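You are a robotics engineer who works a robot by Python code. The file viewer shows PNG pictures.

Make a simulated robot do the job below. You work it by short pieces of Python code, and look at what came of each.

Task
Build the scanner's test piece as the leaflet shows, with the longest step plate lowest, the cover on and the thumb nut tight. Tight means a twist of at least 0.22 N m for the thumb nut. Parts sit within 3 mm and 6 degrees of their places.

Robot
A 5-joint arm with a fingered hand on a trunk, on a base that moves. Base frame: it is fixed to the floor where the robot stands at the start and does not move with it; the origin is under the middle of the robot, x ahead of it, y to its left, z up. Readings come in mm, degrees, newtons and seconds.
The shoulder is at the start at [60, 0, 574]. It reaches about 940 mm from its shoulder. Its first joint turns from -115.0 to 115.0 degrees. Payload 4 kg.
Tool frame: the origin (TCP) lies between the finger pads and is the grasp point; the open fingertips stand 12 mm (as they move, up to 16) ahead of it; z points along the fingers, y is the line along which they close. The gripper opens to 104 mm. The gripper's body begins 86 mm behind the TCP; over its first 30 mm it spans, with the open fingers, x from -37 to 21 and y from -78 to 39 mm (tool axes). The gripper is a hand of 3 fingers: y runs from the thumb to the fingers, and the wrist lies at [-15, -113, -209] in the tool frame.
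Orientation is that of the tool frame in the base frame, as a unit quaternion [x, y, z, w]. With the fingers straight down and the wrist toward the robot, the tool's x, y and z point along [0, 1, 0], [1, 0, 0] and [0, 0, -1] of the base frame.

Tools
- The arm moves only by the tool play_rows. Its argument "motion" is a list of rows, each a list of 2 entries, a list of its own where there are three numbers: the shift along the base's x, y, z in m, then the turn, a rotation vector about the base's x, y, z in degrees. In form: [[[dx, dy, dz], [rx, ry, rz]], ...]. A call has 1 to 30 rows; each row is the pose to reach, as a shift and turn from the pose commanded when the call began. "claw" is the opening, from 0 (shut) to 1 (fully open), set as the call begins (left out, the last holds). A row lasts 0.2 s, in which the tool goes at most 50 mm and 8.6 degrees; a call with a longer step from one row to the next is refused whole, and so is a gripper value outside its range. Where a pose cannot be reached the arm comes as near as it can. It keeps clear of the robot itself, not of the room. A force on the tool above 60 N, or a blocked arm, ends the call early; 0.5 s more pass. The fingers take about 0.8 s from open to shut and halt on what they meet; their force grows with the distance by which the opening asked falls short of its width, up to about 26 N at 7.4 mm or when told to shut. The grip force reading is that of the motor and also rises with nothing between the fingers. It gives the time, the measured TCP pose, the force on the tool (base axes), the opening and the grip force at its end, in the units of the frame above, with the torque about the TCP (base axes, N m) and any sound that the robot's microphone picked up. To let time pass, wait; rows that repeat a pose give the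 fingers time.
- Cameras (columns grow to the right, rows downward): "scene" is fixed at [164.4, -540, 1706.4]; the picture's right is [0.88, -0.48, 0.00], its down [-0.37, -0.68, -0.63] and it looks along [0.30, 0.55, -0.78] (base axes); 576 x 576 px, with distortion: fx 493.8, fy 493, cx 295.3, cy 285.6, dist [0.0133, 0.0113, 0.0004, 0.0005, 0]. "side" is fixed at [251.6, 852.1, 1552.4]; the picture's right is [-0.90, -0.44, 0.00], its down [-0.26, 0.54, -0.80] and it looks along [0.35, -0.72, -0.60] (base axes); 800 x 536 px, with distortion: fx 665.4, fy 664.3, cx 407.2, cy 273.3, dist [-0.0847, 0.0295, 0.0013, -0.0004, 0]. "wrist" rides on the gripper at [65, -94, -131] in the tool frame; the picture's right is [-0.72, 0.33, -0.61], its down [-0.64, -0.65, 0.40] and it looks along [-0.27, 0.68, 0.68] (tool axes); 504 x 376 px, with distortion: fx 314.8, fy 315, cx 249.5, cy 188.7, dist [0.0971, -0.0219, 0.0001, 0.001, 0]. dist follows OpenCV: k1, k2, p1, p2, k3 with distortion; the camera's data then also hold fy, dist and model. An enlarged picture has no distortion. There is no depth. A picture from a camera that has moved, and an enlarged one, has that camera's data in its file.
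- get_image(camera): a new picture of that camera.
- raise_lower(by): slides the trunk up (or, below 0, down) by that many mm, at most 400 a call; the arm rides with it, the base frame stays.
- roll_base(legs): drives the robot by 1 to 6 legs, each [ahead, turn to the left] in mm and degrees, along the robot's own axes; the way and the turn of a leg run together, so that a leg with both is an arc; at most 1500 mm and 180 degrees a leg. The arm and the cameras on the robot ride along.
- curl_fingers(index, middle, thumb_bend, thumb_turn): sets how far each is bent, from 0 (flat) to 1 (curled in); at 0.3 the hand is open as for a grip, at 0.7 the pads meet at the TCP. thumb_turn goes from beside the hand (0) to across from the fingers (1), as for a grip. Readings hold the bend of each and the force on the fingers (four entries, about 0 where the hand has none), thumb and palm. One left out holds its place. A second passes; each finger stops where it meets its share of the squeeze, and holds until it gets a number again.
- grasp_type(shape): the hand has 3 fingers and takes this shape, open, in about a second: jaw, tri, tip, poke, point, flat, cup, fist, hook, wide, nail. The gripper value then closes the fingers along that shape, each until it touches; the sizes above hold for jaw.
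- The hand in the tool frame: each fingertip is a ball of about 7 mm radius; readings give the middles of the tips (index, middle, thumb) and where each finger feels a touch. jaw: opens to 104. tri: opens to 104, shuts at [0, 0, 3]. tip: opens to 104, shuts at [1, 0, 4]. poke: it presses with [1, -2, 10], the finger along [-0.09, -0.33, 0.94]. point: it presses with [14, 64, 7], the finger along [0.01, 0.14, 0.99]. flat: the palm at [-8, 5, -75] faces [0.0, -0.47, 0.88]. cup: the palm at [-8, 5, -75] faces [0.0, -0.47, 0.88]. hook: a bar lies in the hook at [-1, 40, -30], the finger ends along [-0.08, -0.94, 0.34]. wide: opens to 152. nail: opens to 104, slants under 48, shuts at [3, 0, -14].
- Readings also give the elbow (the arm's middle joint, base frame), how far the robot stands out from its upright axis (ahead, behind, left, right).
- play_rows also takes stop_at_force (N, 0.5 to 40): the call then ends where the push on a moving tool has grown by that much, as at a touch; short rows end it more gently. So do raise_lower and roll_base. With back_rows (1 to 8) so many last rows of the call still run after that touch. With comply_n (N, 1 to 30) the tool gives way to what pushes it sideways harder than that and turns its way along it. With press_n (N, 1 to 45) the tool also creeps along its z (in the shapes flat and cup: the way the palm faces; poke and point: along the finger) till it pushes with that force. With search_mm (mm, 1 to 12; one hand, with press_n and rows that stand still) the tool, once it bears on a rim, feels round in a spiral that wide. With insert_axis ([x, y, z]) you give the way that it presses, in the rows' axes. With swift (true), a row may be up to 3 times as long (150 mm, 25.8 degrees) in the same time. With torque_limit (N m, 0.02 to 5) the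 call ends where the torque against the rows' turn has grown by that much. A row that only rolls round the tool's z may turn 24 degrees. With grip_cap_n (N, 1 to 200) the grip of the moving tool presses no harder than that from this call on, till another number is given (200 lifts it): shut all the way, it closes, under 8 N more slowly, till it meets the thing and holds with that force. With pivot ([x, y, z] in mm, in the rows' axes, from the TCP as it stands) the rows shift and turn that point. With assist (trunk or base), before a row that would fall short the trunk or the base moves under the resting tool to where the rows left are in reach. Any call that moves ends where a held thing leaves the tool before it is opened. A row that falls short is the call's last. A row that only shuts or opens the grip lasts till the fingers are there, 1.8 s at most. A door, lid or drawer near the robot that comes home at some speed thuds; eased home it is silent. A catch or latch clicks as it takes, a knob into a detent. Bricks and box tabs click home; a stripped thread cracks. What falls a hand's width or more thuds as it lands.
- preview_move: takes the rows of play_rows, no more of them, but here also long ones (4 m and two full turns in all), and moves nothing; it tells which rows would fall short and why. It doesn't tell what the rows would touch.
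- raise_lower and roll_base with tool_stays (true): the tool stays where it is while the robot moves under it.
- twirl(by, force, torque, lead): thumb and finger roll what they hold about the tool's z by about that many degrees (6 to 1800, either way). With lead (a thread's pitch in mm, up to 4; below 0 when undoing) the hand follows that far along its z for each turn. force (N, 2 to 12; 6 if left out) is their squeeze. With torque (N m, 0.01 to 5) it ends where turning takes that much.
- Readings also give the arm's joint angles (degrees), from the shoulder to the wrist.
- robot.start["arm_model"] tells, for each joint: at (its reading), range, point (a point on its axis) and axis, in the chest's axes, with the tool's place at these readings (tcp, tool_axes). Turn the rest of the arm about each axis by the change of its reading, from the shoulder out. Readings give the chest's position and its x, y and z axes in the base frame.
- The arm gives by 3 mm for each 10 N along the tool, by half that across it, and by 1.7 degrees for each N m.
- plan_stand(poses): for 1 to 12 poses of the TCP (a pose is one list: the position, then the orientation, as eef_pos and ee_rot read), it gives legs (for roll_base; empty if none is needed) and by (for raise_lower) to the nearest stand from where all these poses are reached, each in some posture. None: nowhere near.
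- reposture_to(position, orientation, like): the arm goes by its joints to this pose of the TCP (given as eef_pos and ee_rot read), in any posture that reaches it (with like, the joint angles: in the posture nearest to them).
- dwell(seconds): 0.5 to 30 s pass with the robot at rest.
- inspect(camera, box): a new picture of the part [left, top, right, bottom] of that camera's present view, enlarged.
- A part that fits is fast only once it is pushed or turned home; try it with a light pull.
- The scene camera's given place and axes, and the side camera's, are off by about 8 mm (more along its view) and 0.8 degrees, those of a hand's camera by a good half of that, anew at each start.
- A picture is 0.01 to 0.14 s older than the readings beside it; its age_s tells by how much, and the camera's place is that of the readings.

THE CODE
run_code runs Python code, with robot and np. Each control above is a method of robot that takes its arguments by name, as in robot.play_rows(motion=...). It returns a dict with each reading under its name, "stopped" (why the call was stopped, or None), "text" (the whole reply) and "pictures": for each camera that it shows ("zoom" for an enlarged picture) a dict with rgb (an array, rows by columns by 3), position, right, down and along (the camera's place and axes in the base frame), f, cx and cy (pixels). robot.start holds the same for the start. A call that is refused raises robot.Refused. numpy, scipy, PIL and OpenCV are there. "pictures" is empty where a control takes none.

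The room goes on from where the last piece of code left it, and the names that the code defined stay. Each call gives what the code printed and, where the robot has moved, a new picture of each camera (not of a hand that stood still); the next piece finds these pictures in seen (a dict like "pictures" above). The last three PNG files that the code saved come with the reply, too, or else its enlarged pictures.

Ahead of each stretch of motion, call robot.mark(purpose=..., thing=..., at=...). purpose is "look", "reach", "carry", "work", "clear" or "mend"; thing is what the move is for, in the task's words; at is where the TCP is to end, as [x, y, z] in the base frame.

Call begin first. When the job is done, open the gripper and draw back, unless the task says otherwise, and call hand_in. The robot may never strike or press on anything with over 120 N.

Request:
begin()

```text
The code runs in /workdir/runs/start0.
time: 0.0
eef_pos: [174.3, 376.9, 1021.8]
ee_rot: [0.176, 0.953, 0.246, 0.025]
force: [0.0, -1.0, -0.3]
wrist_torque: [0.01, 0.0, 0.0]
width: 103.8
gripper_force: 0.0
shape: jaw
bend: [0.3, 0.3, 0.3, 0.97]
finger forces: [0.0, 0.0, 0.0, 0.1, 0.0, 0.0]
fingertips: [[5.8, 57.7, 3.2], [-10.6, 59.1, 4.0], [-0.3, -59.1, 1.8]]
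joint angles: [-70.6, -17.8, 0.0, 71.0, 0.0, 61.2, 2.4]
elbow: [40.0, -62.7, 908.5]
trunk travel left (down, up): [-87.0, 903.0]
robot x, y, heading: [-4.2, 0.6, 0.0]
stands out: [286.0, 286.0, 440.0, 326.0]
chest position: [-0.4, 0.1, 573.8]
chest axes: [[1.0, 0.0, 0.0], [0.0, 1.0, -0.0001], [0.0, 0.0001, 1.0]]
at 0 s; pictures: scene, wrist, side
```

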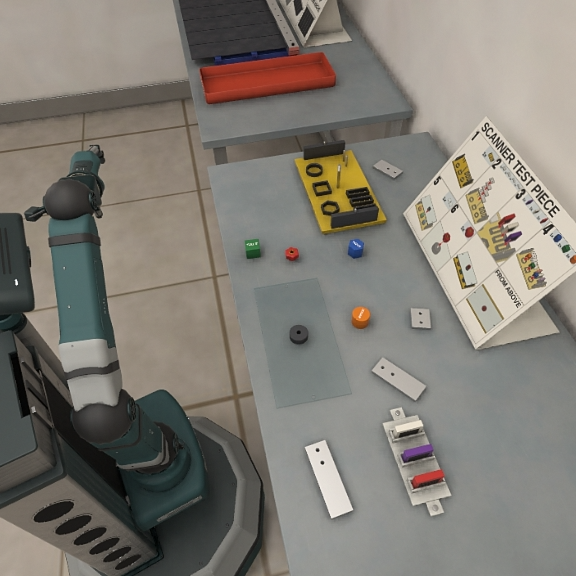

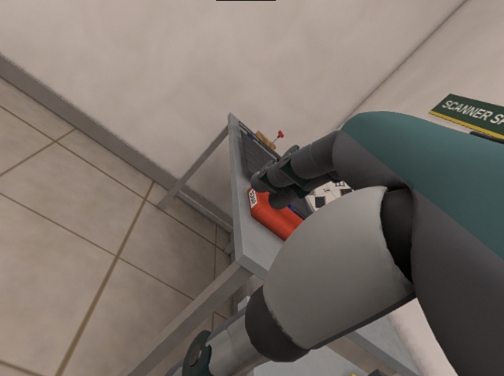

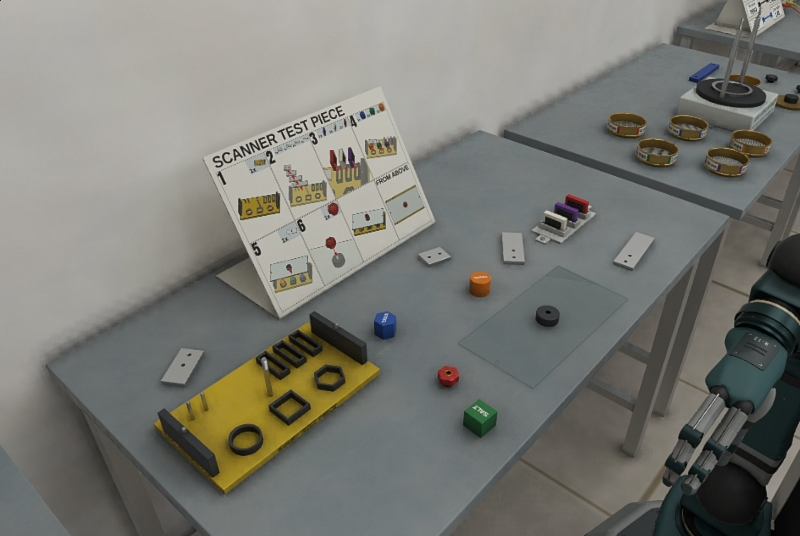

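```python
import numpy as np, cv2, json
from PIL import Image
print(robot.start.keys())
print(robot.start['arm_model'])
for k,v in robot.start['pictures'].items():
    print(k,{a:b for a,b in v.items() if a!='rgb'})
def insp(cam,box,name):
    r=robot.inspect(camera=cam,box=box)
    p=r['pictures']['zoom']
    Image.fromarray(np.array(p['rgb']).astype(np.uint8)).save(name+'.png')
    print(name,p['rgb'].shape,{a:b for a,b in p.items() if a!='rgb'})
    return p
z1=insp('side',[200,80,440,320],'leaf')
z2=insp('scene',[400,110,576,350],'leaf2')
```

```text
dict_keys(['stopped', 'text', 'time', 'eef_pos', 'ee_rot', 'force', 'wrist_torque', 'width', 'gripper_force', 'shape', 'bend', 'finger forces', 'fingertips', 'joint angles', 'elbow', 'trunk travel left (down, up)', 'robot x, y, heading', 'stands out', 'chest position', 'chest axes', 'pictures', 'arm_model'])
{'at': [-70.59, -17.77, 0.0, 71.02, 0.0, 61.18, 2.43], 'range': [[-112.0, 112.0], [-18.0, 155.0], [0.0, 0.0], [2.0, 147.0], [0.0, 0.0], [-115.0, 115.0], [-172.0, 172.0]], 'point': [[60.0, -0.1, -99.9], [60.0, -0.1, 0.1], [49.7, -29.4, 97.0], [37.4, -64.2, 334.6], [60.2, 0.4, 432.5], [124.4, 182.6, 576.8], [145.6, 242.7, 547.9]], 'axis': [[0.0, 0.0001, -1.0], [-0.9431, 0.3324, 0.0], [0.0, 0.0, 0.0], [-0.9431, 0.3324, 0.0], [0.0, 0.0, 0.0], [-0.9431, 0.3324, 0.0], [0.3026, 0.8588, -0.4134]], 'slides': [False, False, False, False, False, False, False], 'tcp': [175.3, 376.8, 448.0], 'tool_axes': [[-0.9365, 0.3486, 0.0386], [0.3237, 0.8167, 0.4777], [0.135, 0.4599, -0.8777]]}
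scene {'position': array([ 164.4, -540. , 1706.4]), 'right': array([ 0.877 , -0.4806,  0.    ]), 'down': array([-0.3744, -0.6833, -0.6268]), 'along': array([ 0.3012,  0.5497, -0.7792]), 'f': 493.8, 'cx': 295.3, 'cy': 285.6, 'fy': 493.0, 'dist': array([0.0133, 0.0113, 0.0004, 0.0005, 0.    ]), 'model': 'radial', 'age_s': 0.03}
wrist {'position': array([  65.2,  261.8, 1094.2]), 'right': array([ 0.696 , -0.2662,  0.6669]), 'down': array([ 0.4431, -0.5717, -0.6906]), 'along': array([ 0.565 ,  0.7761, -0.2799]), 'f': 314.8, 'cx': 249.5, 'cy': 188.7, 'fy': 315.0, 'dist': array([ 0.0971, -0.0219,  0.0001,  0.001 ,  0.    ]), 'model': 'radial', 'age_s': 0.028}
side {'position': array([ 251.6,  852.1, 1552.4]), 'right': array([-0.8984, -0.4392,  0.    ]), 'down': array([-0.2624,  0.5367, -0.8019]), 'along': array([ 0.3522, -0.7204, -0.5974]), 'f': 665.4, 'cx': 407.2, 'cy': 273.3, 'fy': 664.3, 'dist': array([-0.0847,  0.0295,  0.0013, -0.0004,  0.    ]), 'model': 'radial', 'age_s': 0.031}
leaf (538, 800, 3) {'position': array([ 251.6,  852.1, 1552.4]), 'right': array([-0.8984, -0.4392,  0.    ]), 'down': array([-0.2624,  0.5367, -0.8019]), 'along': array([ 0.3522, -0.7204, -0.5974]), 'f': 1467.0, 'cx': 595.3, 'cy': 433.8, 'age_s': 0.031}
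leaf2 (576, 576, 3) {'position': array([ 164.4, -540. , 1706.4]), 'right': array([ 0.877 , -0.4806,  0.    ]), 'down': array([-0.3744, -0.6833, -0.6268]), 'along': array([ 0.3012,  0.5497, -0.7792]), 'f': 1185.6, 'cx': -130.6, 'cy': 421.3, 'age_s': 0.03}
at 0 s; pictures: leaf.png, leaf2.png
```

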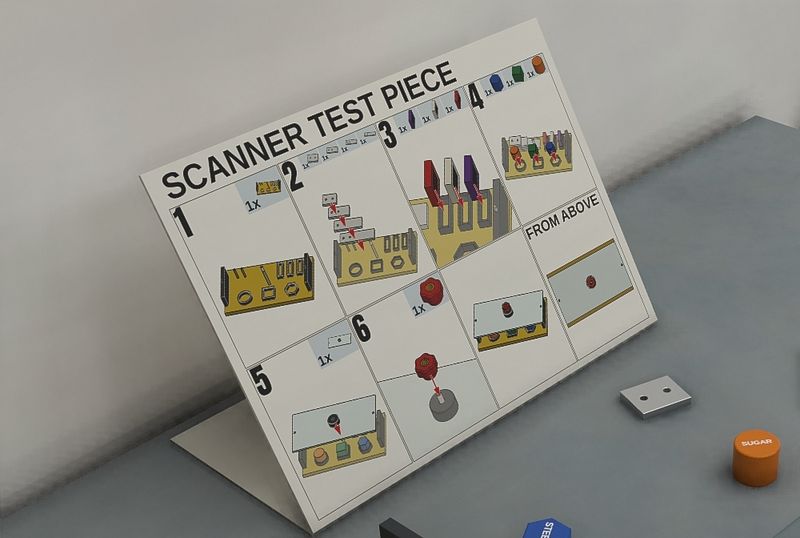

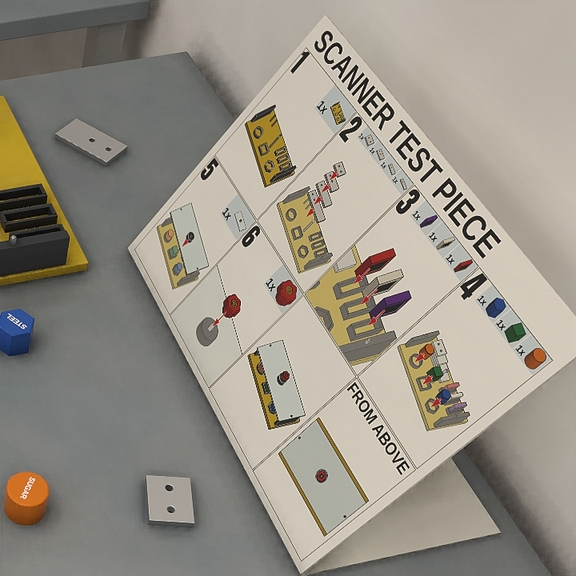

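```python
z1=insp('side',[262,130,346,215],'leafa')
z2=insp('side',[305,110,405,200],'leafb')
z3=insp('side',[240,190,360,300],'leafc')
```

```text
leafa (538, 800, 3) {'position': array([ 251.6,  852.1, 1552.4]), 'right': array([-0.8984, -0.4392,  0.    ]), 'down': array([-0.2624,  0.5367, -0.8019]), 'along': array([ 0.3522, -0.7204, -0.5974]), 'f': 4143.7, 'cx': 1046.6, 'cy': 901.9, 'age_s': 0.031}
leafb (538, 800, 3) {'position': array([ 251.6,  852.1, 1552.4]), 'right': array([-0.8984, -0.4392,  0.    ]), 'down': array([-0.2624,  0.5367, -0.8019]), 'along': array([ 0.3522, -0.7204, -0.5974]), 'f': 3912.4, 'cx': 708.9, 'cy': 969.6, 'age_s': 0.031}
leafc (538, 800, 3) {'position': array([ 251.6,  852.1, 1552.4]), 'right': array([-0.8984, -0.4392,  0.    ]), 'down': array([-0.2624,  0.5367, -0.8019]), 'along': array([ 0.3522, -0.7204, -0.5974]), 'f': 3227.8, 'cx': 922.6, 'cy': 407.5, 'age_s': 0.031}
at 0 s; pictures: leafa.png, leafb.png, leafc.png
```

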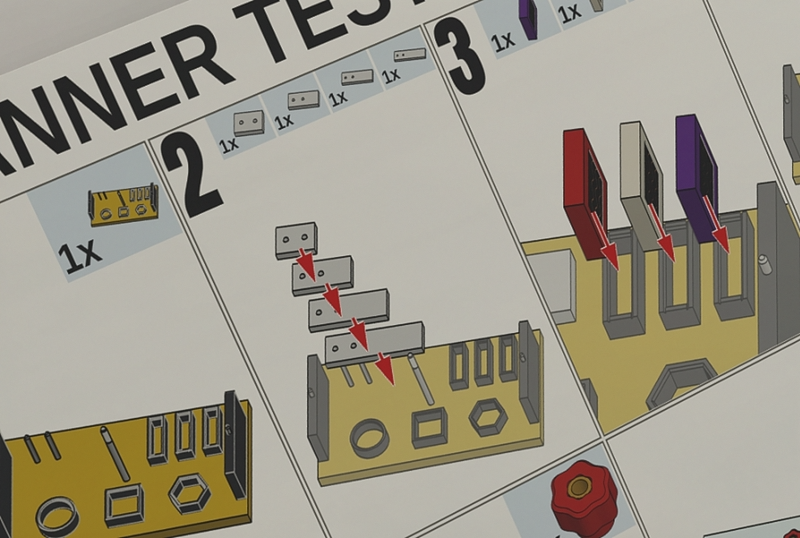

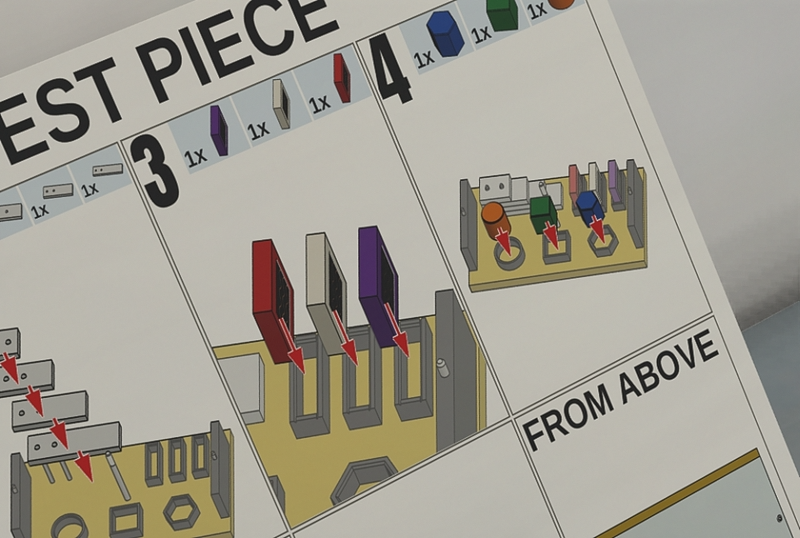

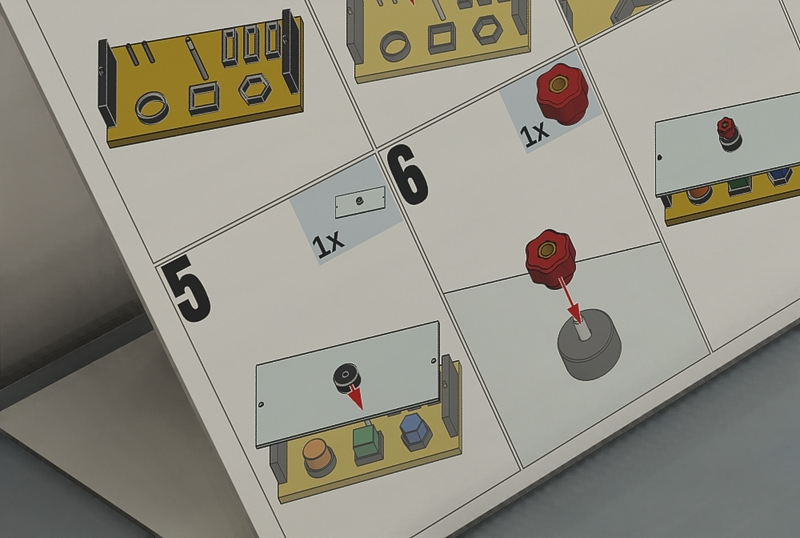

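```python
z1=insp('scene',[455,150,535,230],'leafa')
z2=insp('scene',[475,185,571,281],'leafb')
z3=insp('scene',[440,240,536,336],'leafc')
```

```text
leafa (576, 576, 3) {'position': array([ 164.4, -540. , 1706.4]), 'right': array([ 0.877 , -0.4806,  0.    ]), 'down': array([-0.3744, -0.6833, -0.6268]), 'along': array([ 0.3012,  0.5497, -0.7792]), 'f': 3558.0, 'cx': -1145.3, 'cy': 975.8, 'age_s': 0.03}
leafb (576, 576, 3) {'position': array([ 164.4, -540. , 1706.4]), 'right': array([ 0.877 , -0.4806,  0.    ]), 'down': array([-0.3744, -0.6833, -0.6268]), 'along': array([ 0.3012,  0.5497, -0.7792]), 'f': 2966.5, 'cx': -1073.5, 'cy': 603.9, 'age_s': 0.03}
leafc (576, 576, 3) {'position': array([ 164.4, -540. , 1706.4]), 'right': array([ 0.877 , -0.4806,  0.    ]), 'down': array([-0.3744, -0.6833, -0.6268]), 'along': array([ 0.3012,  0.5497, -0.7792]), 'f': 2964.0, 'cx': -864.6, 'cy': 273.7, 'age_s': 0.03}
at 0 s; pictures: leafa.png, leafb.png, leafc.png
```

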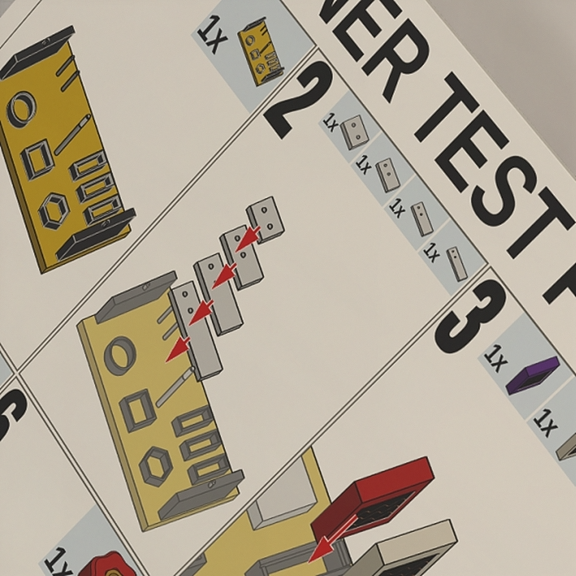

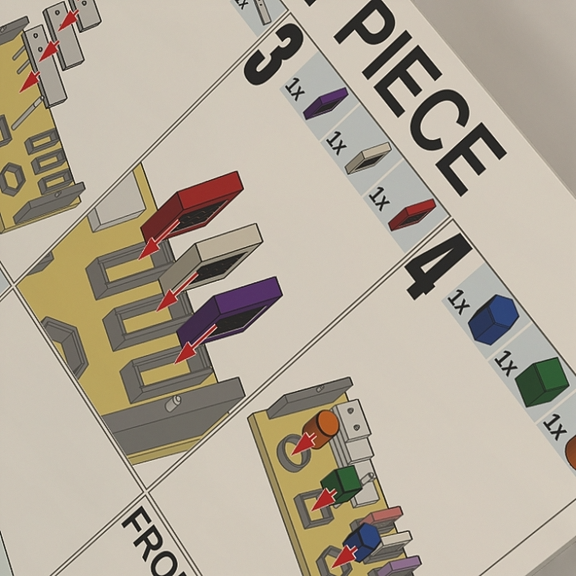

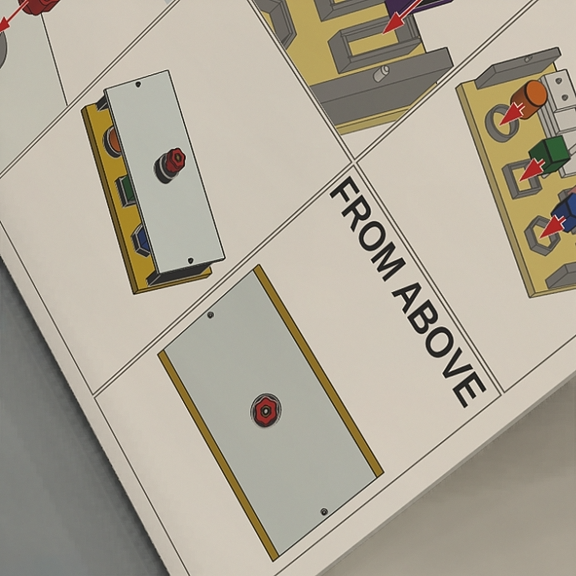

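```python
zb1=insp('side',[145,300,395,500],'base_side')
zb2=insp('scene',[285,130,405,250],'base_scene')
zb3=insp('side',[400,180,680,400],'parts_side')
```

```text
base_side (538, 800, 3) {'position': array([ 251.6,  852.1, 1552.4]), 'right': array([-0.8984, -0.4392,  0.    ]), 'down': array([-0.2624,  0.5367, -0.8019]), 'along': array([ 0.3522, -0.7204, -0.5974]), 'f': 1746.6, 'cx': 767.0, 'cy': -70.2, 'age_s': 0.031}
base_scene (576, 576, 3) {'position': array([ 164.4, -540. , 1706.4]), 'right': array([ 0.877 , -0.4806,  0.    ]), 'down': array([-0.3744, -0.6833, -0.6268]), 'along': array([ 0.3012,  0.5497, -0.7792]), 'f': 2368.8, 'cx': 49.7, 'cy': 746.9, 'age_s': 0.03}
parts_side (538, 800, 3) {'position': array([ 251.6,  852.1, 1552.4]), 'right': array([-0.8984, -0.4392,  0.    ]), 'down': array([-0.2624,  0.5367, -0.8019]), 'along': array([ 0.3522, -0.7204, -0.5974]), 'f': 1596.7, 'cx': 75.8, 'cy': 228.3, 'age_s': 0.031}
at 0 s; pictures: base_side.png, base_scene.png, parts_side.png
```

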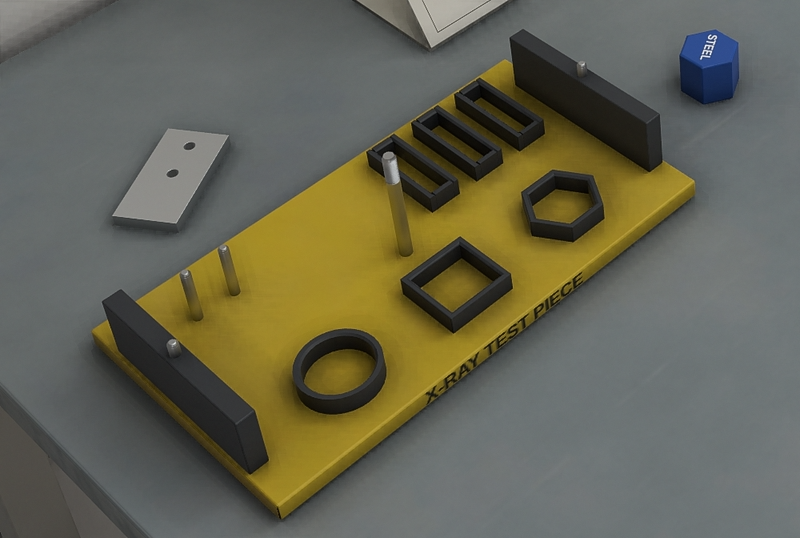

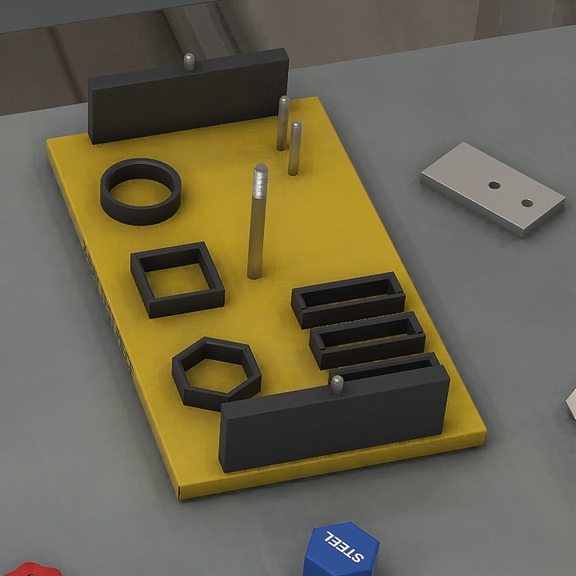

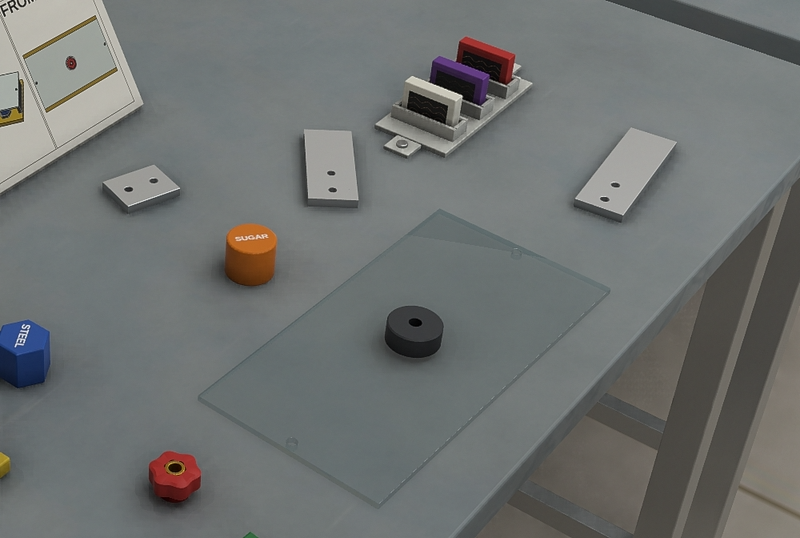

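```python
zc1=insp('side',[520,180,620,250],'cards_side')
zc2=insp('scene',[360,400,480,520],'cards_scene')
zb3=insp('scene',[230,225,440,435],'parts_scene')
```

```text
cards_side (538, 800, 3) {'position': array([ 251.6,  852.1, 1552.4]), 'right': array([-0.8984, -0.4392,  0.    ]), 'down': array([-0.2624,  0.5367, -0.8019]), 'along': array([ 0.3522, -0.7204, -0.5974]), 'f': 5024.9, 'cx': -839.4, 'cy': 714.1, 'age_s': 0.031}
cards_scene (576, 576, 3) {'position': array([ 164.4, -540. , 1706.4]), 'right': array([ 0.877 , -0.4806,  0.    ]), 'down': array([-0.3744, -0.6833, -0.6268]), 'along': array([ 0.3012,  0.5497, -0.7792]), 'f': 2376.9, 'cx': -309.7, 'cy': -549.1, 'age_s': 0.03}
parts_scene (576, 576, 3) {'position': array([ 164.4, -540. , 1706.4]), 'right': array([ 0.877 , -0.4806,  0.    ]), 'down': array([-0.3744, -0.6833, -0.6268]), 'along': array([ 0.3012,  0.5497, -0.7792]), 'f': 1354.5, 'cx': 179.4, 'cy': 166.3, 'age_s': 0.03}
at 0 s; pictures: cards_side.png, cards_scene.png, parts_scene.png
```

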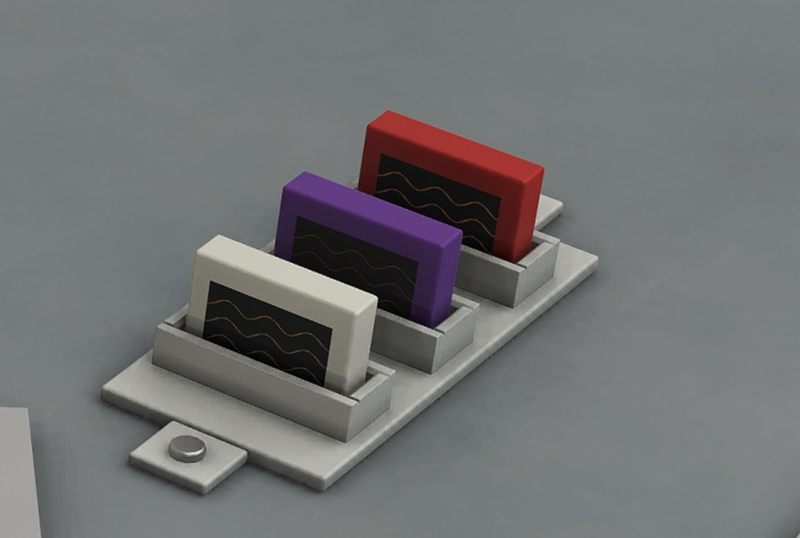

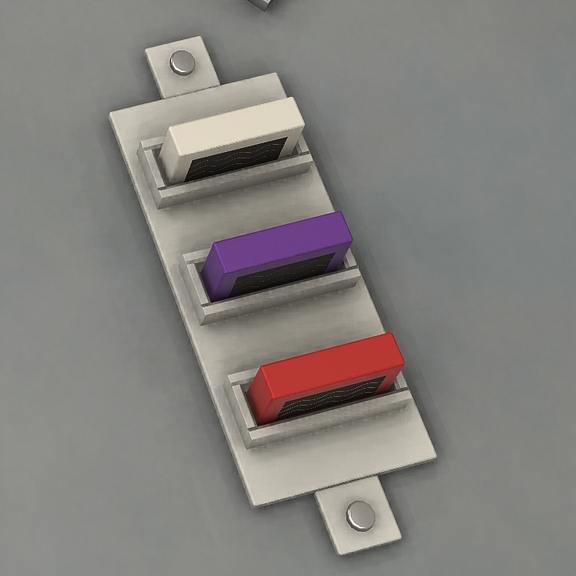

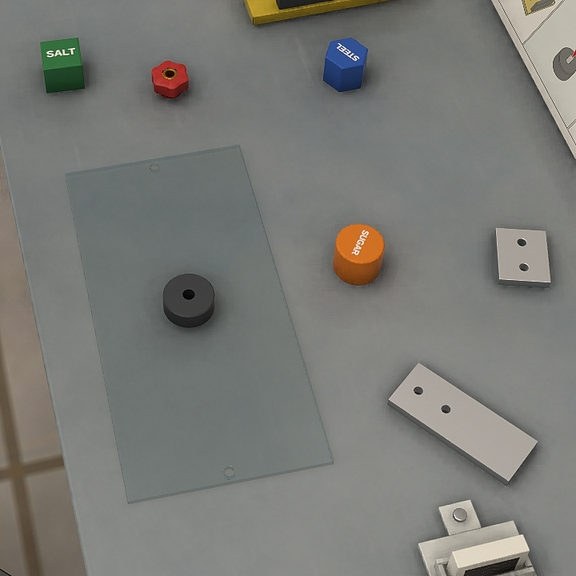

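```python
import pickle
from scipy.spatial.transform import Rotation as Rot
from scipy.optimize import least_squares
np.set_printoptions(precision=2,suppress=True,linewidth=160)
P={}
def insp(cam,box,name,save=True):
    r=robot.inspect(camera=cam,box=box)
    p=dict(r['pictures']['zoom']); p['cam']=cam; p['rgb']=np.array(p['rgb']).astype(np.uint8)
    p['eef_pos']=r.get('eef_pos'); p['ee_rot']=r.get('ee_rot')
    P[name]=p
    if save: Image.fromarray(p['rgb']).save(name+'.png')
    return p
def ray(p,u,v):
    x=(u-p['cx'])/p['f']; y=(v-p['cy'])/p.get('fy',p['f'])
    if 'dist' in p:
        K=np.eye(3); pt=cv2.undistortPoints(np.array([[[x,y]]],float),K,np.array(p['dist'])); x,y=pt[0,0]
    d=np.array(p['right'])*x+np.array(p['down'])*y+np.array(p['along'])
    return np.array(p['position'],float),d/np.linalg.norm(d)
def tri(*rs):
    A=np.zeros((3,3));b=np.zeros(3)
    for o,d in rs:
        M=np.eye(3)-np.outer(d,d);A+=M;b+=M@o
    X=np.linalg.solve(A,b)
    return X,[np.linalg.norm(np.cross(X-o,d)) for o,d in rs]
P['bs']=zb1;P['bc']=zb2
prs={'c_front_left':((283,508),(47,139)),'c_front_right':((695,182),(179,487)),'c_back_left':((93,334),(318,97)),'stud':((389,156),(261,167)),'pin1':((186,273),(284,98)),'pin2':((224,248),(296,123)),'wp1':((173,343),(189,56)),'wp2':((582,63),(337,379))}
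for k,(a,b) in prs.items():
    print(k,tri(ray(zb1,*a),ray(zb2,*b)))
insp('side',[150,380,283,469],'sA');insp('side',[200,330,333,419],'sB');insp('side',[270,305,403,394],'sC')
```

```text
c_front_left (array([710.24, 489.38, 819.73]), [np.float64(18.866329918236975), np.float64(18.866329918237216)])
c_front_right (array([632.34, 201.7 , 818.53]), [np.float64(17.240549371790916), np.float64(17.24054937179104)])
c_back_left (array([875.3 , 445.03, 818.05]), [np.float64(19.508953271896438), np.float64(19.50895327189672)])
stud (array([753.42, 322.91, 895.25]), [np.float64(17.2868316013679), np.float64(17.2868316013681)])
pin1 (array([827.85, 412.41, 855.86]), [np.float64(18.130673715020972), np.float64(18.13067371502084)])
pin2 (array([821.43, 389.23, 855.76]), [np.float64(18.024685181335418), np.float64(18.02468518133514)])
wp1 (array([791.32, 460.03, 868.36]), [np.float64(17.58957737339845), np.float64(17.589577373398384)])
wp2 (array([715.58, 185.8 , 868.95]), [np.float64(17.185031152099867), np.float64(17.185031152099977)])
at 0 s; pictures: sA.png, sB.png, sC.png
```

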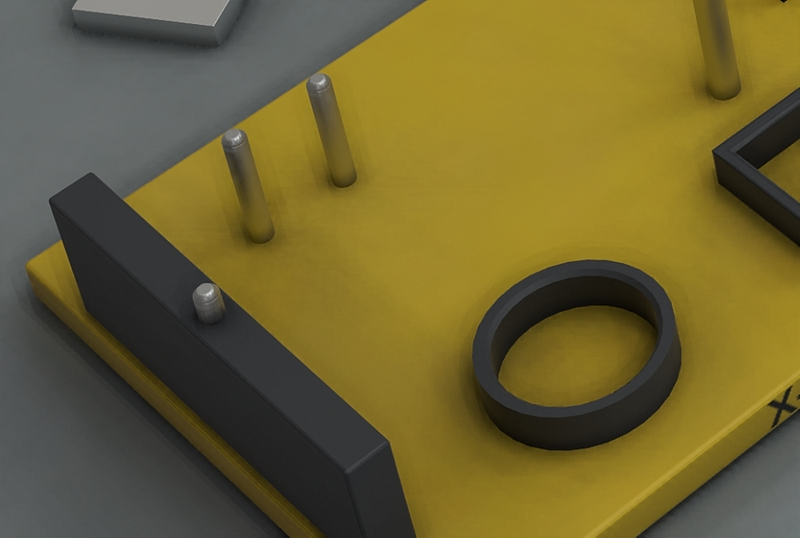

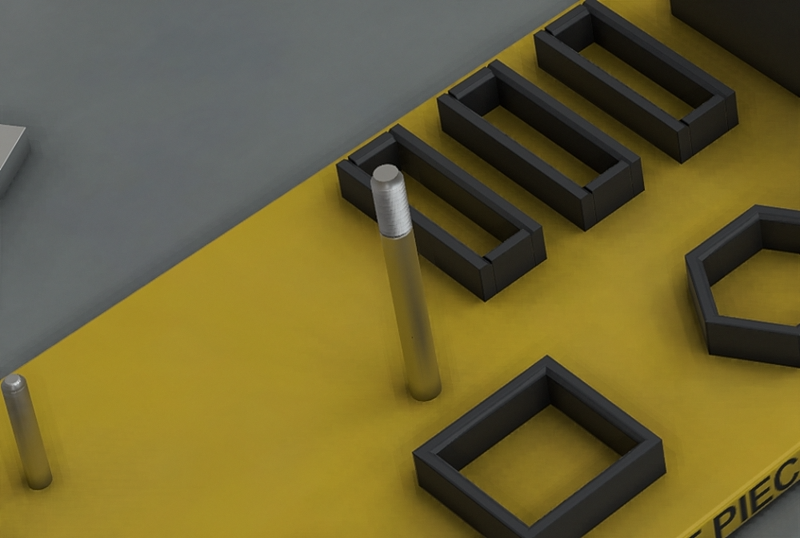

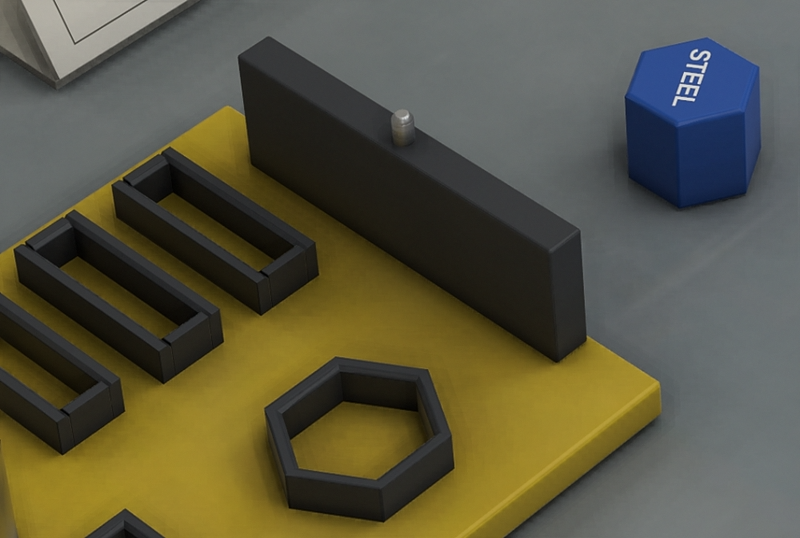

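```python
insp('side',[640,400,773,489],'hs');insp('scene',[45,125,141,221],'hc');insp('wrist',[126,94,378,282],'hw')
```

```text
at 0 s; pictures: hs.png, hc.png, hw.png
```

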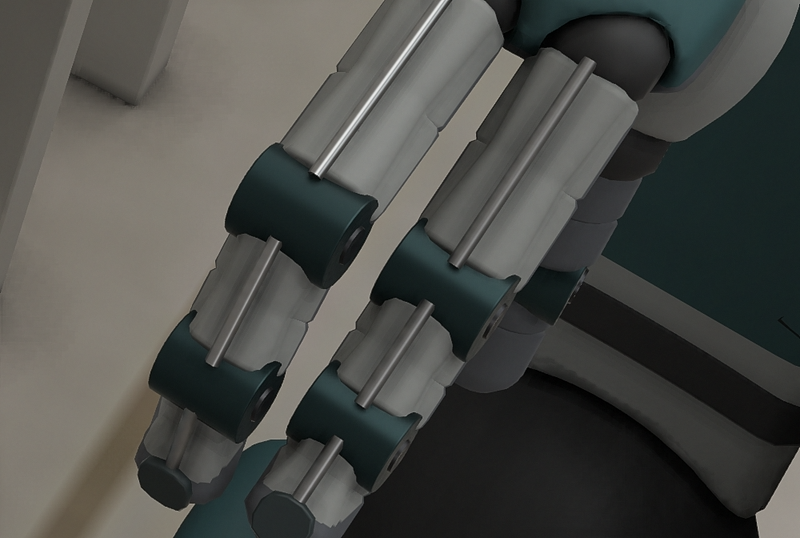

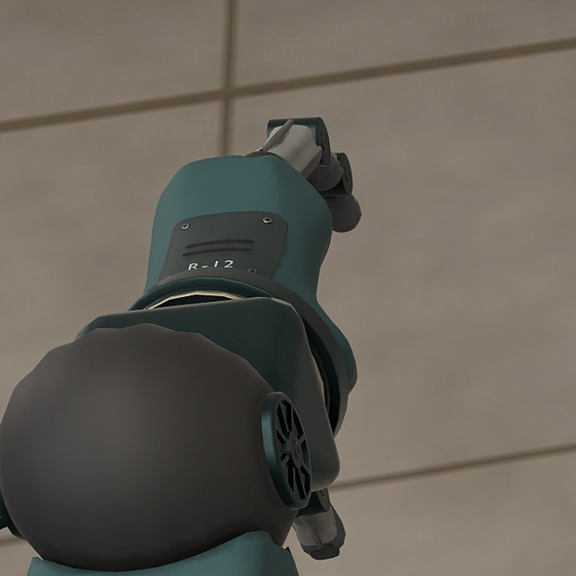

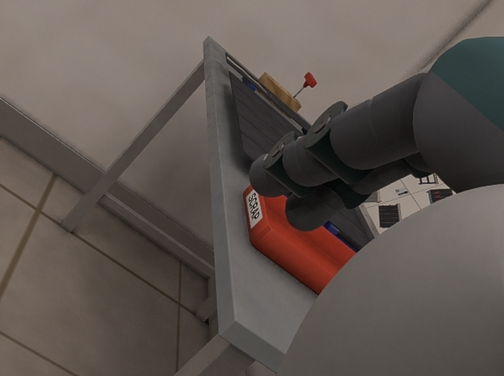

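```python
S0=robot.start['pictures']
def insp_c(cam,u,v,name,zoom=6,save=True):
    W,H={'side':(800,536),'scene':(576,576),'wrist':(504,376)}[cam]
    w,h=W/zoom,H/zoom
    l=min(max(u-w/2,0),W-w);t=min(max(v-h/2,0),H-h)
    return insp(cam,[int(round(l)),int(round(t)),int(round(l+w)),int(round(t+h))],name,save)
lst={'p120':((634,250),(329,478)),'p96':((513,247),(399,378)),'p72':((183,366),(388,169)),'p48':((434,256),(420,318)),
     'cards':((566,215),(418,460)),'cyl':((480,284),(360,317)),'cube':((480,418),(253,248)),'hex':((385,324),(356,248)),'nut':((448,376),(292,254)),'boss':((547,315),(299,334)),
     'covA':((500,360),(290,295)),'covB':((590,285),(312,390))}
for k,(a,b) in lst.items():
    insp_c('side',*a,k+'_s',save=False);insp_c('scene',*b,k+'_c',save=False)
insp_c('scene',330,175,'cA',save=False);insp_c('scene',348,200,'cB',save=False)
def pair(n1,n2,out):
    a=P[n1]['rgb'];b=P[n2]['rgb'];H=max(a.shape[0],b.shape[0])
    im=np.zeros((H,a.shape[1]+b.shape[1],3),np.uint8);im[:a.shape[0],:a.shape[1]]=a;im[:b.shape[0],a.shape[1]:]=b
    Image.fromarray(im).save(out+'.png')
pair('p120_s','p120_c','o1');pair('p96_s','p96_c','o2');pair('p72_s','p72_c','o3')
```

```text
at 0 s; pictures: o1.png, o2.png, o3.png
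```

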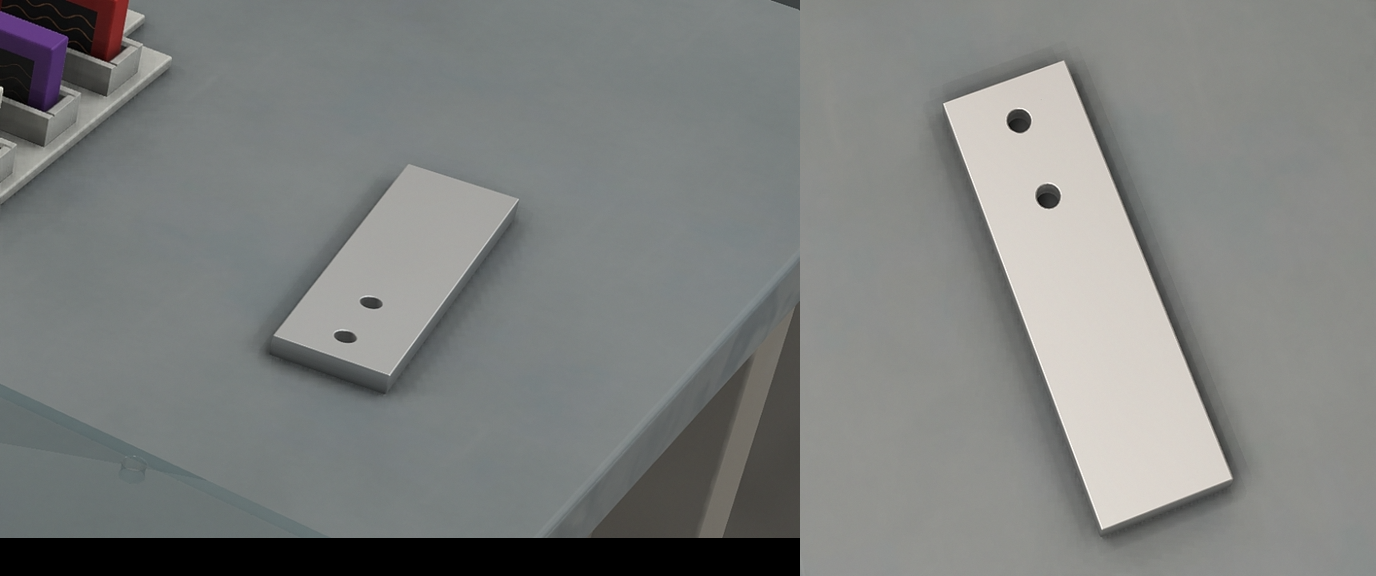

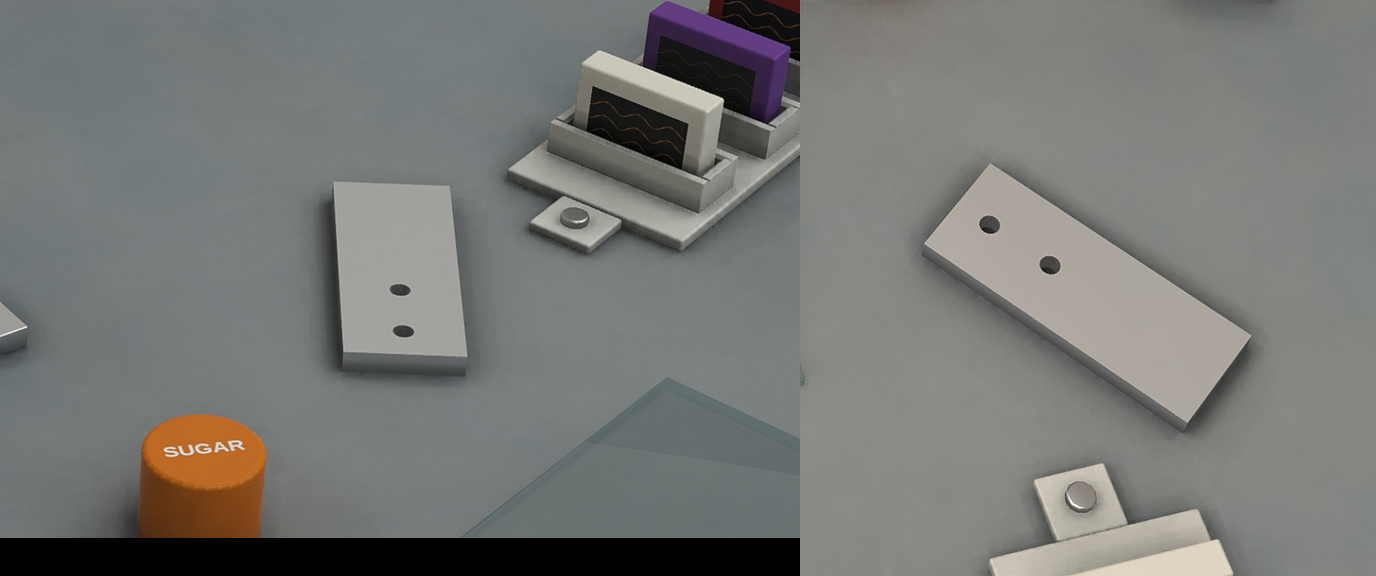

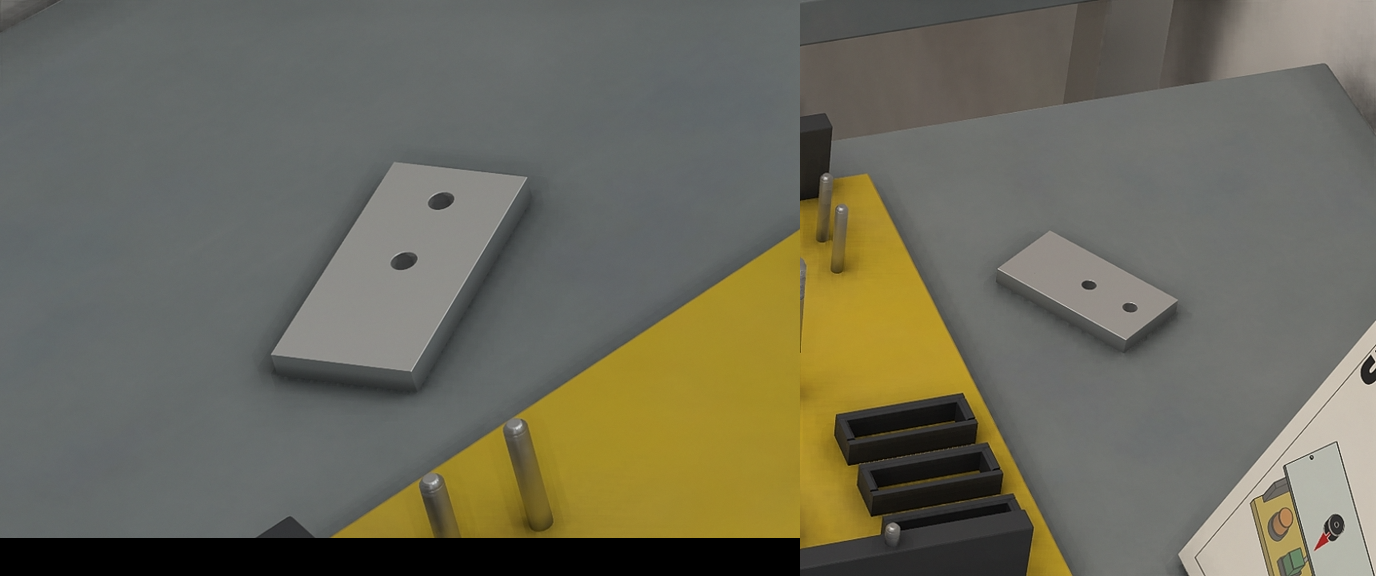

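```python
pair('p48_s','p48_c','o1');pair('cube_s','cube_c','o2');pair('cards_s','cards_c','o3')
```

```text
at 0 s; pictures: o1.png, o2.png, o3.png
```

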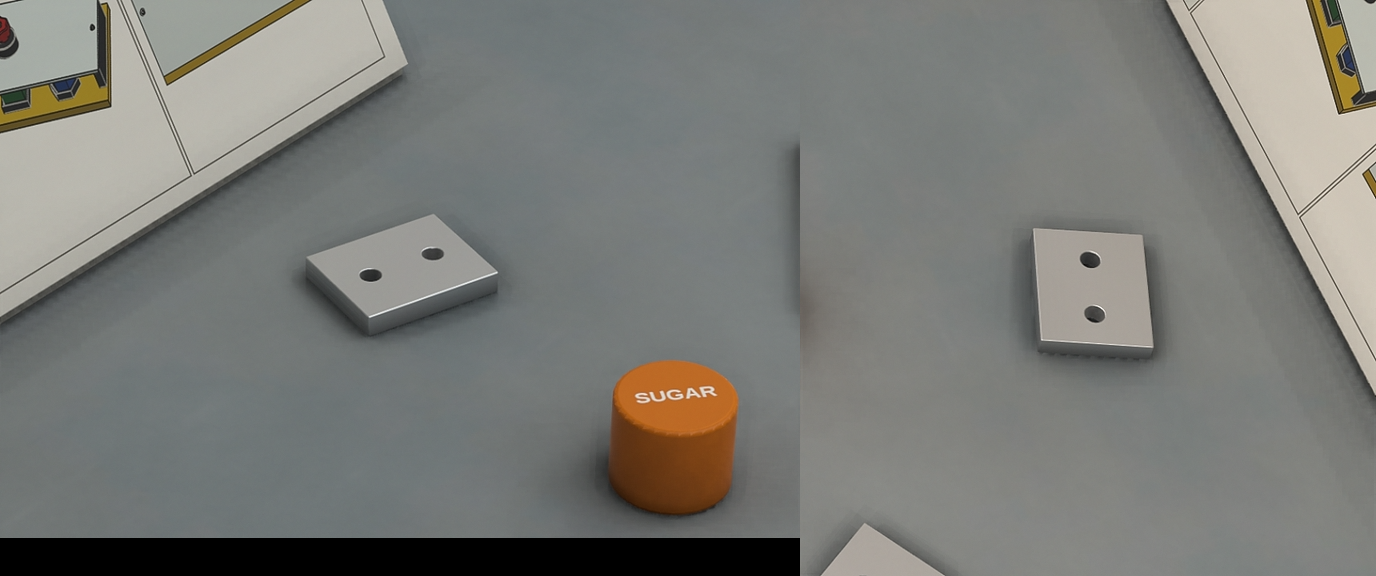

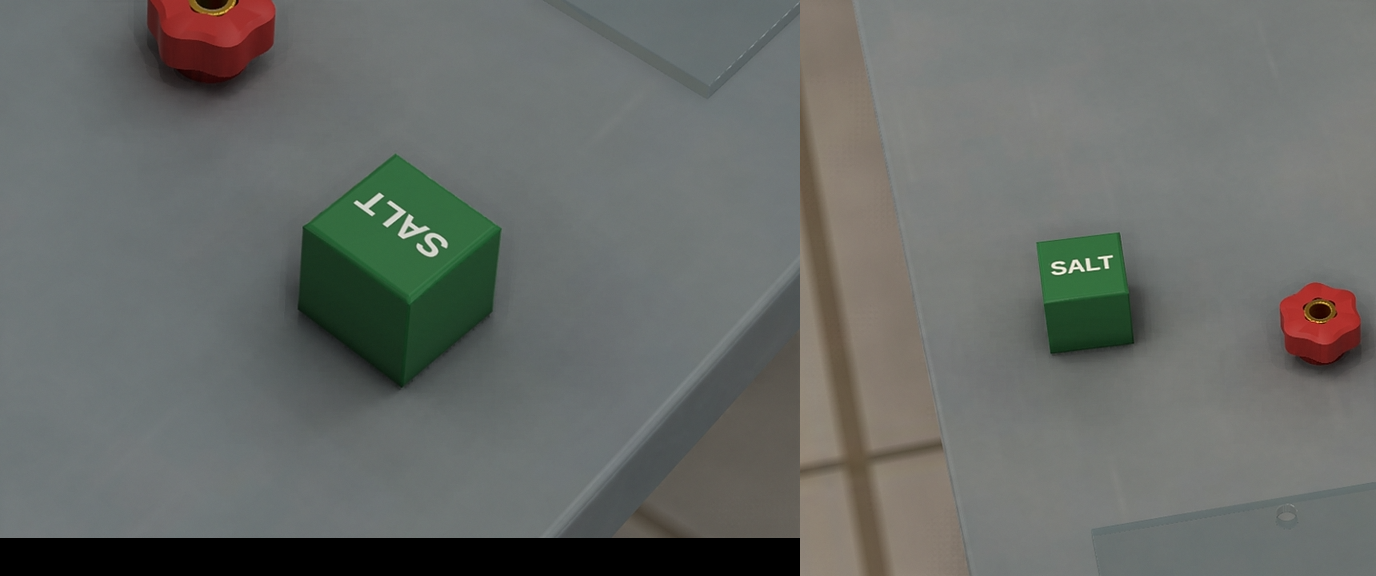

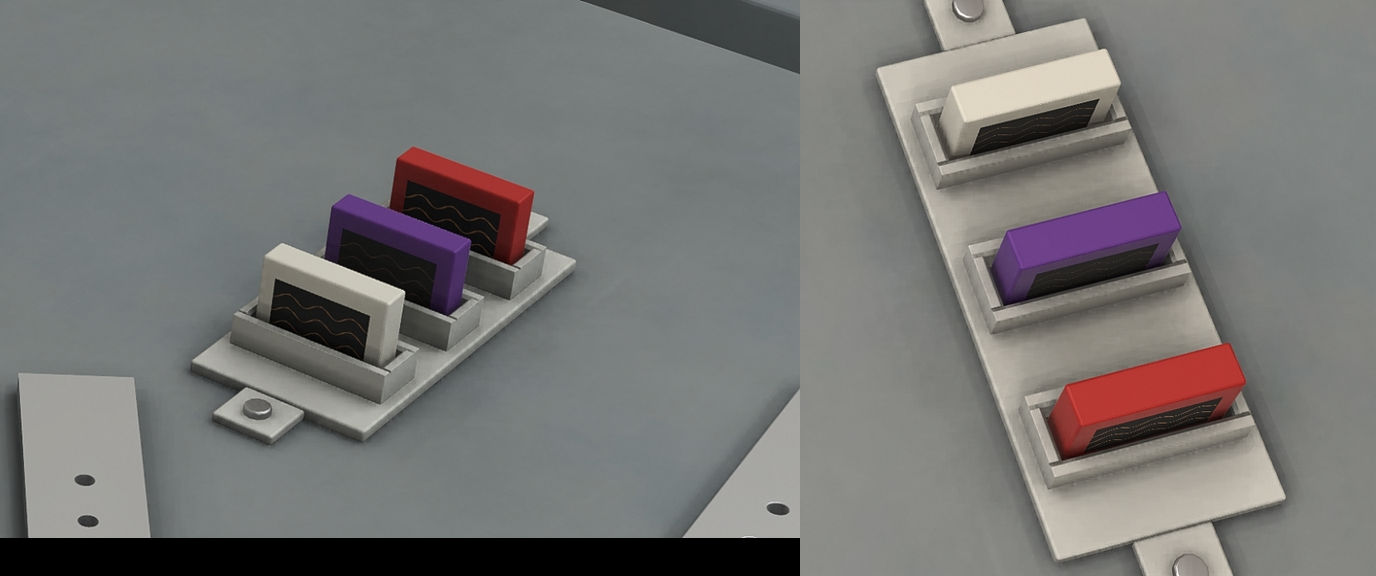

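```python
pair('cA','cB','o1');pair('covA_s','covA_c','o2');pair('covB_s','covB_c','o3')
```

```text
at 0 s; pictures: o1.png, o2.png, o3.png
```

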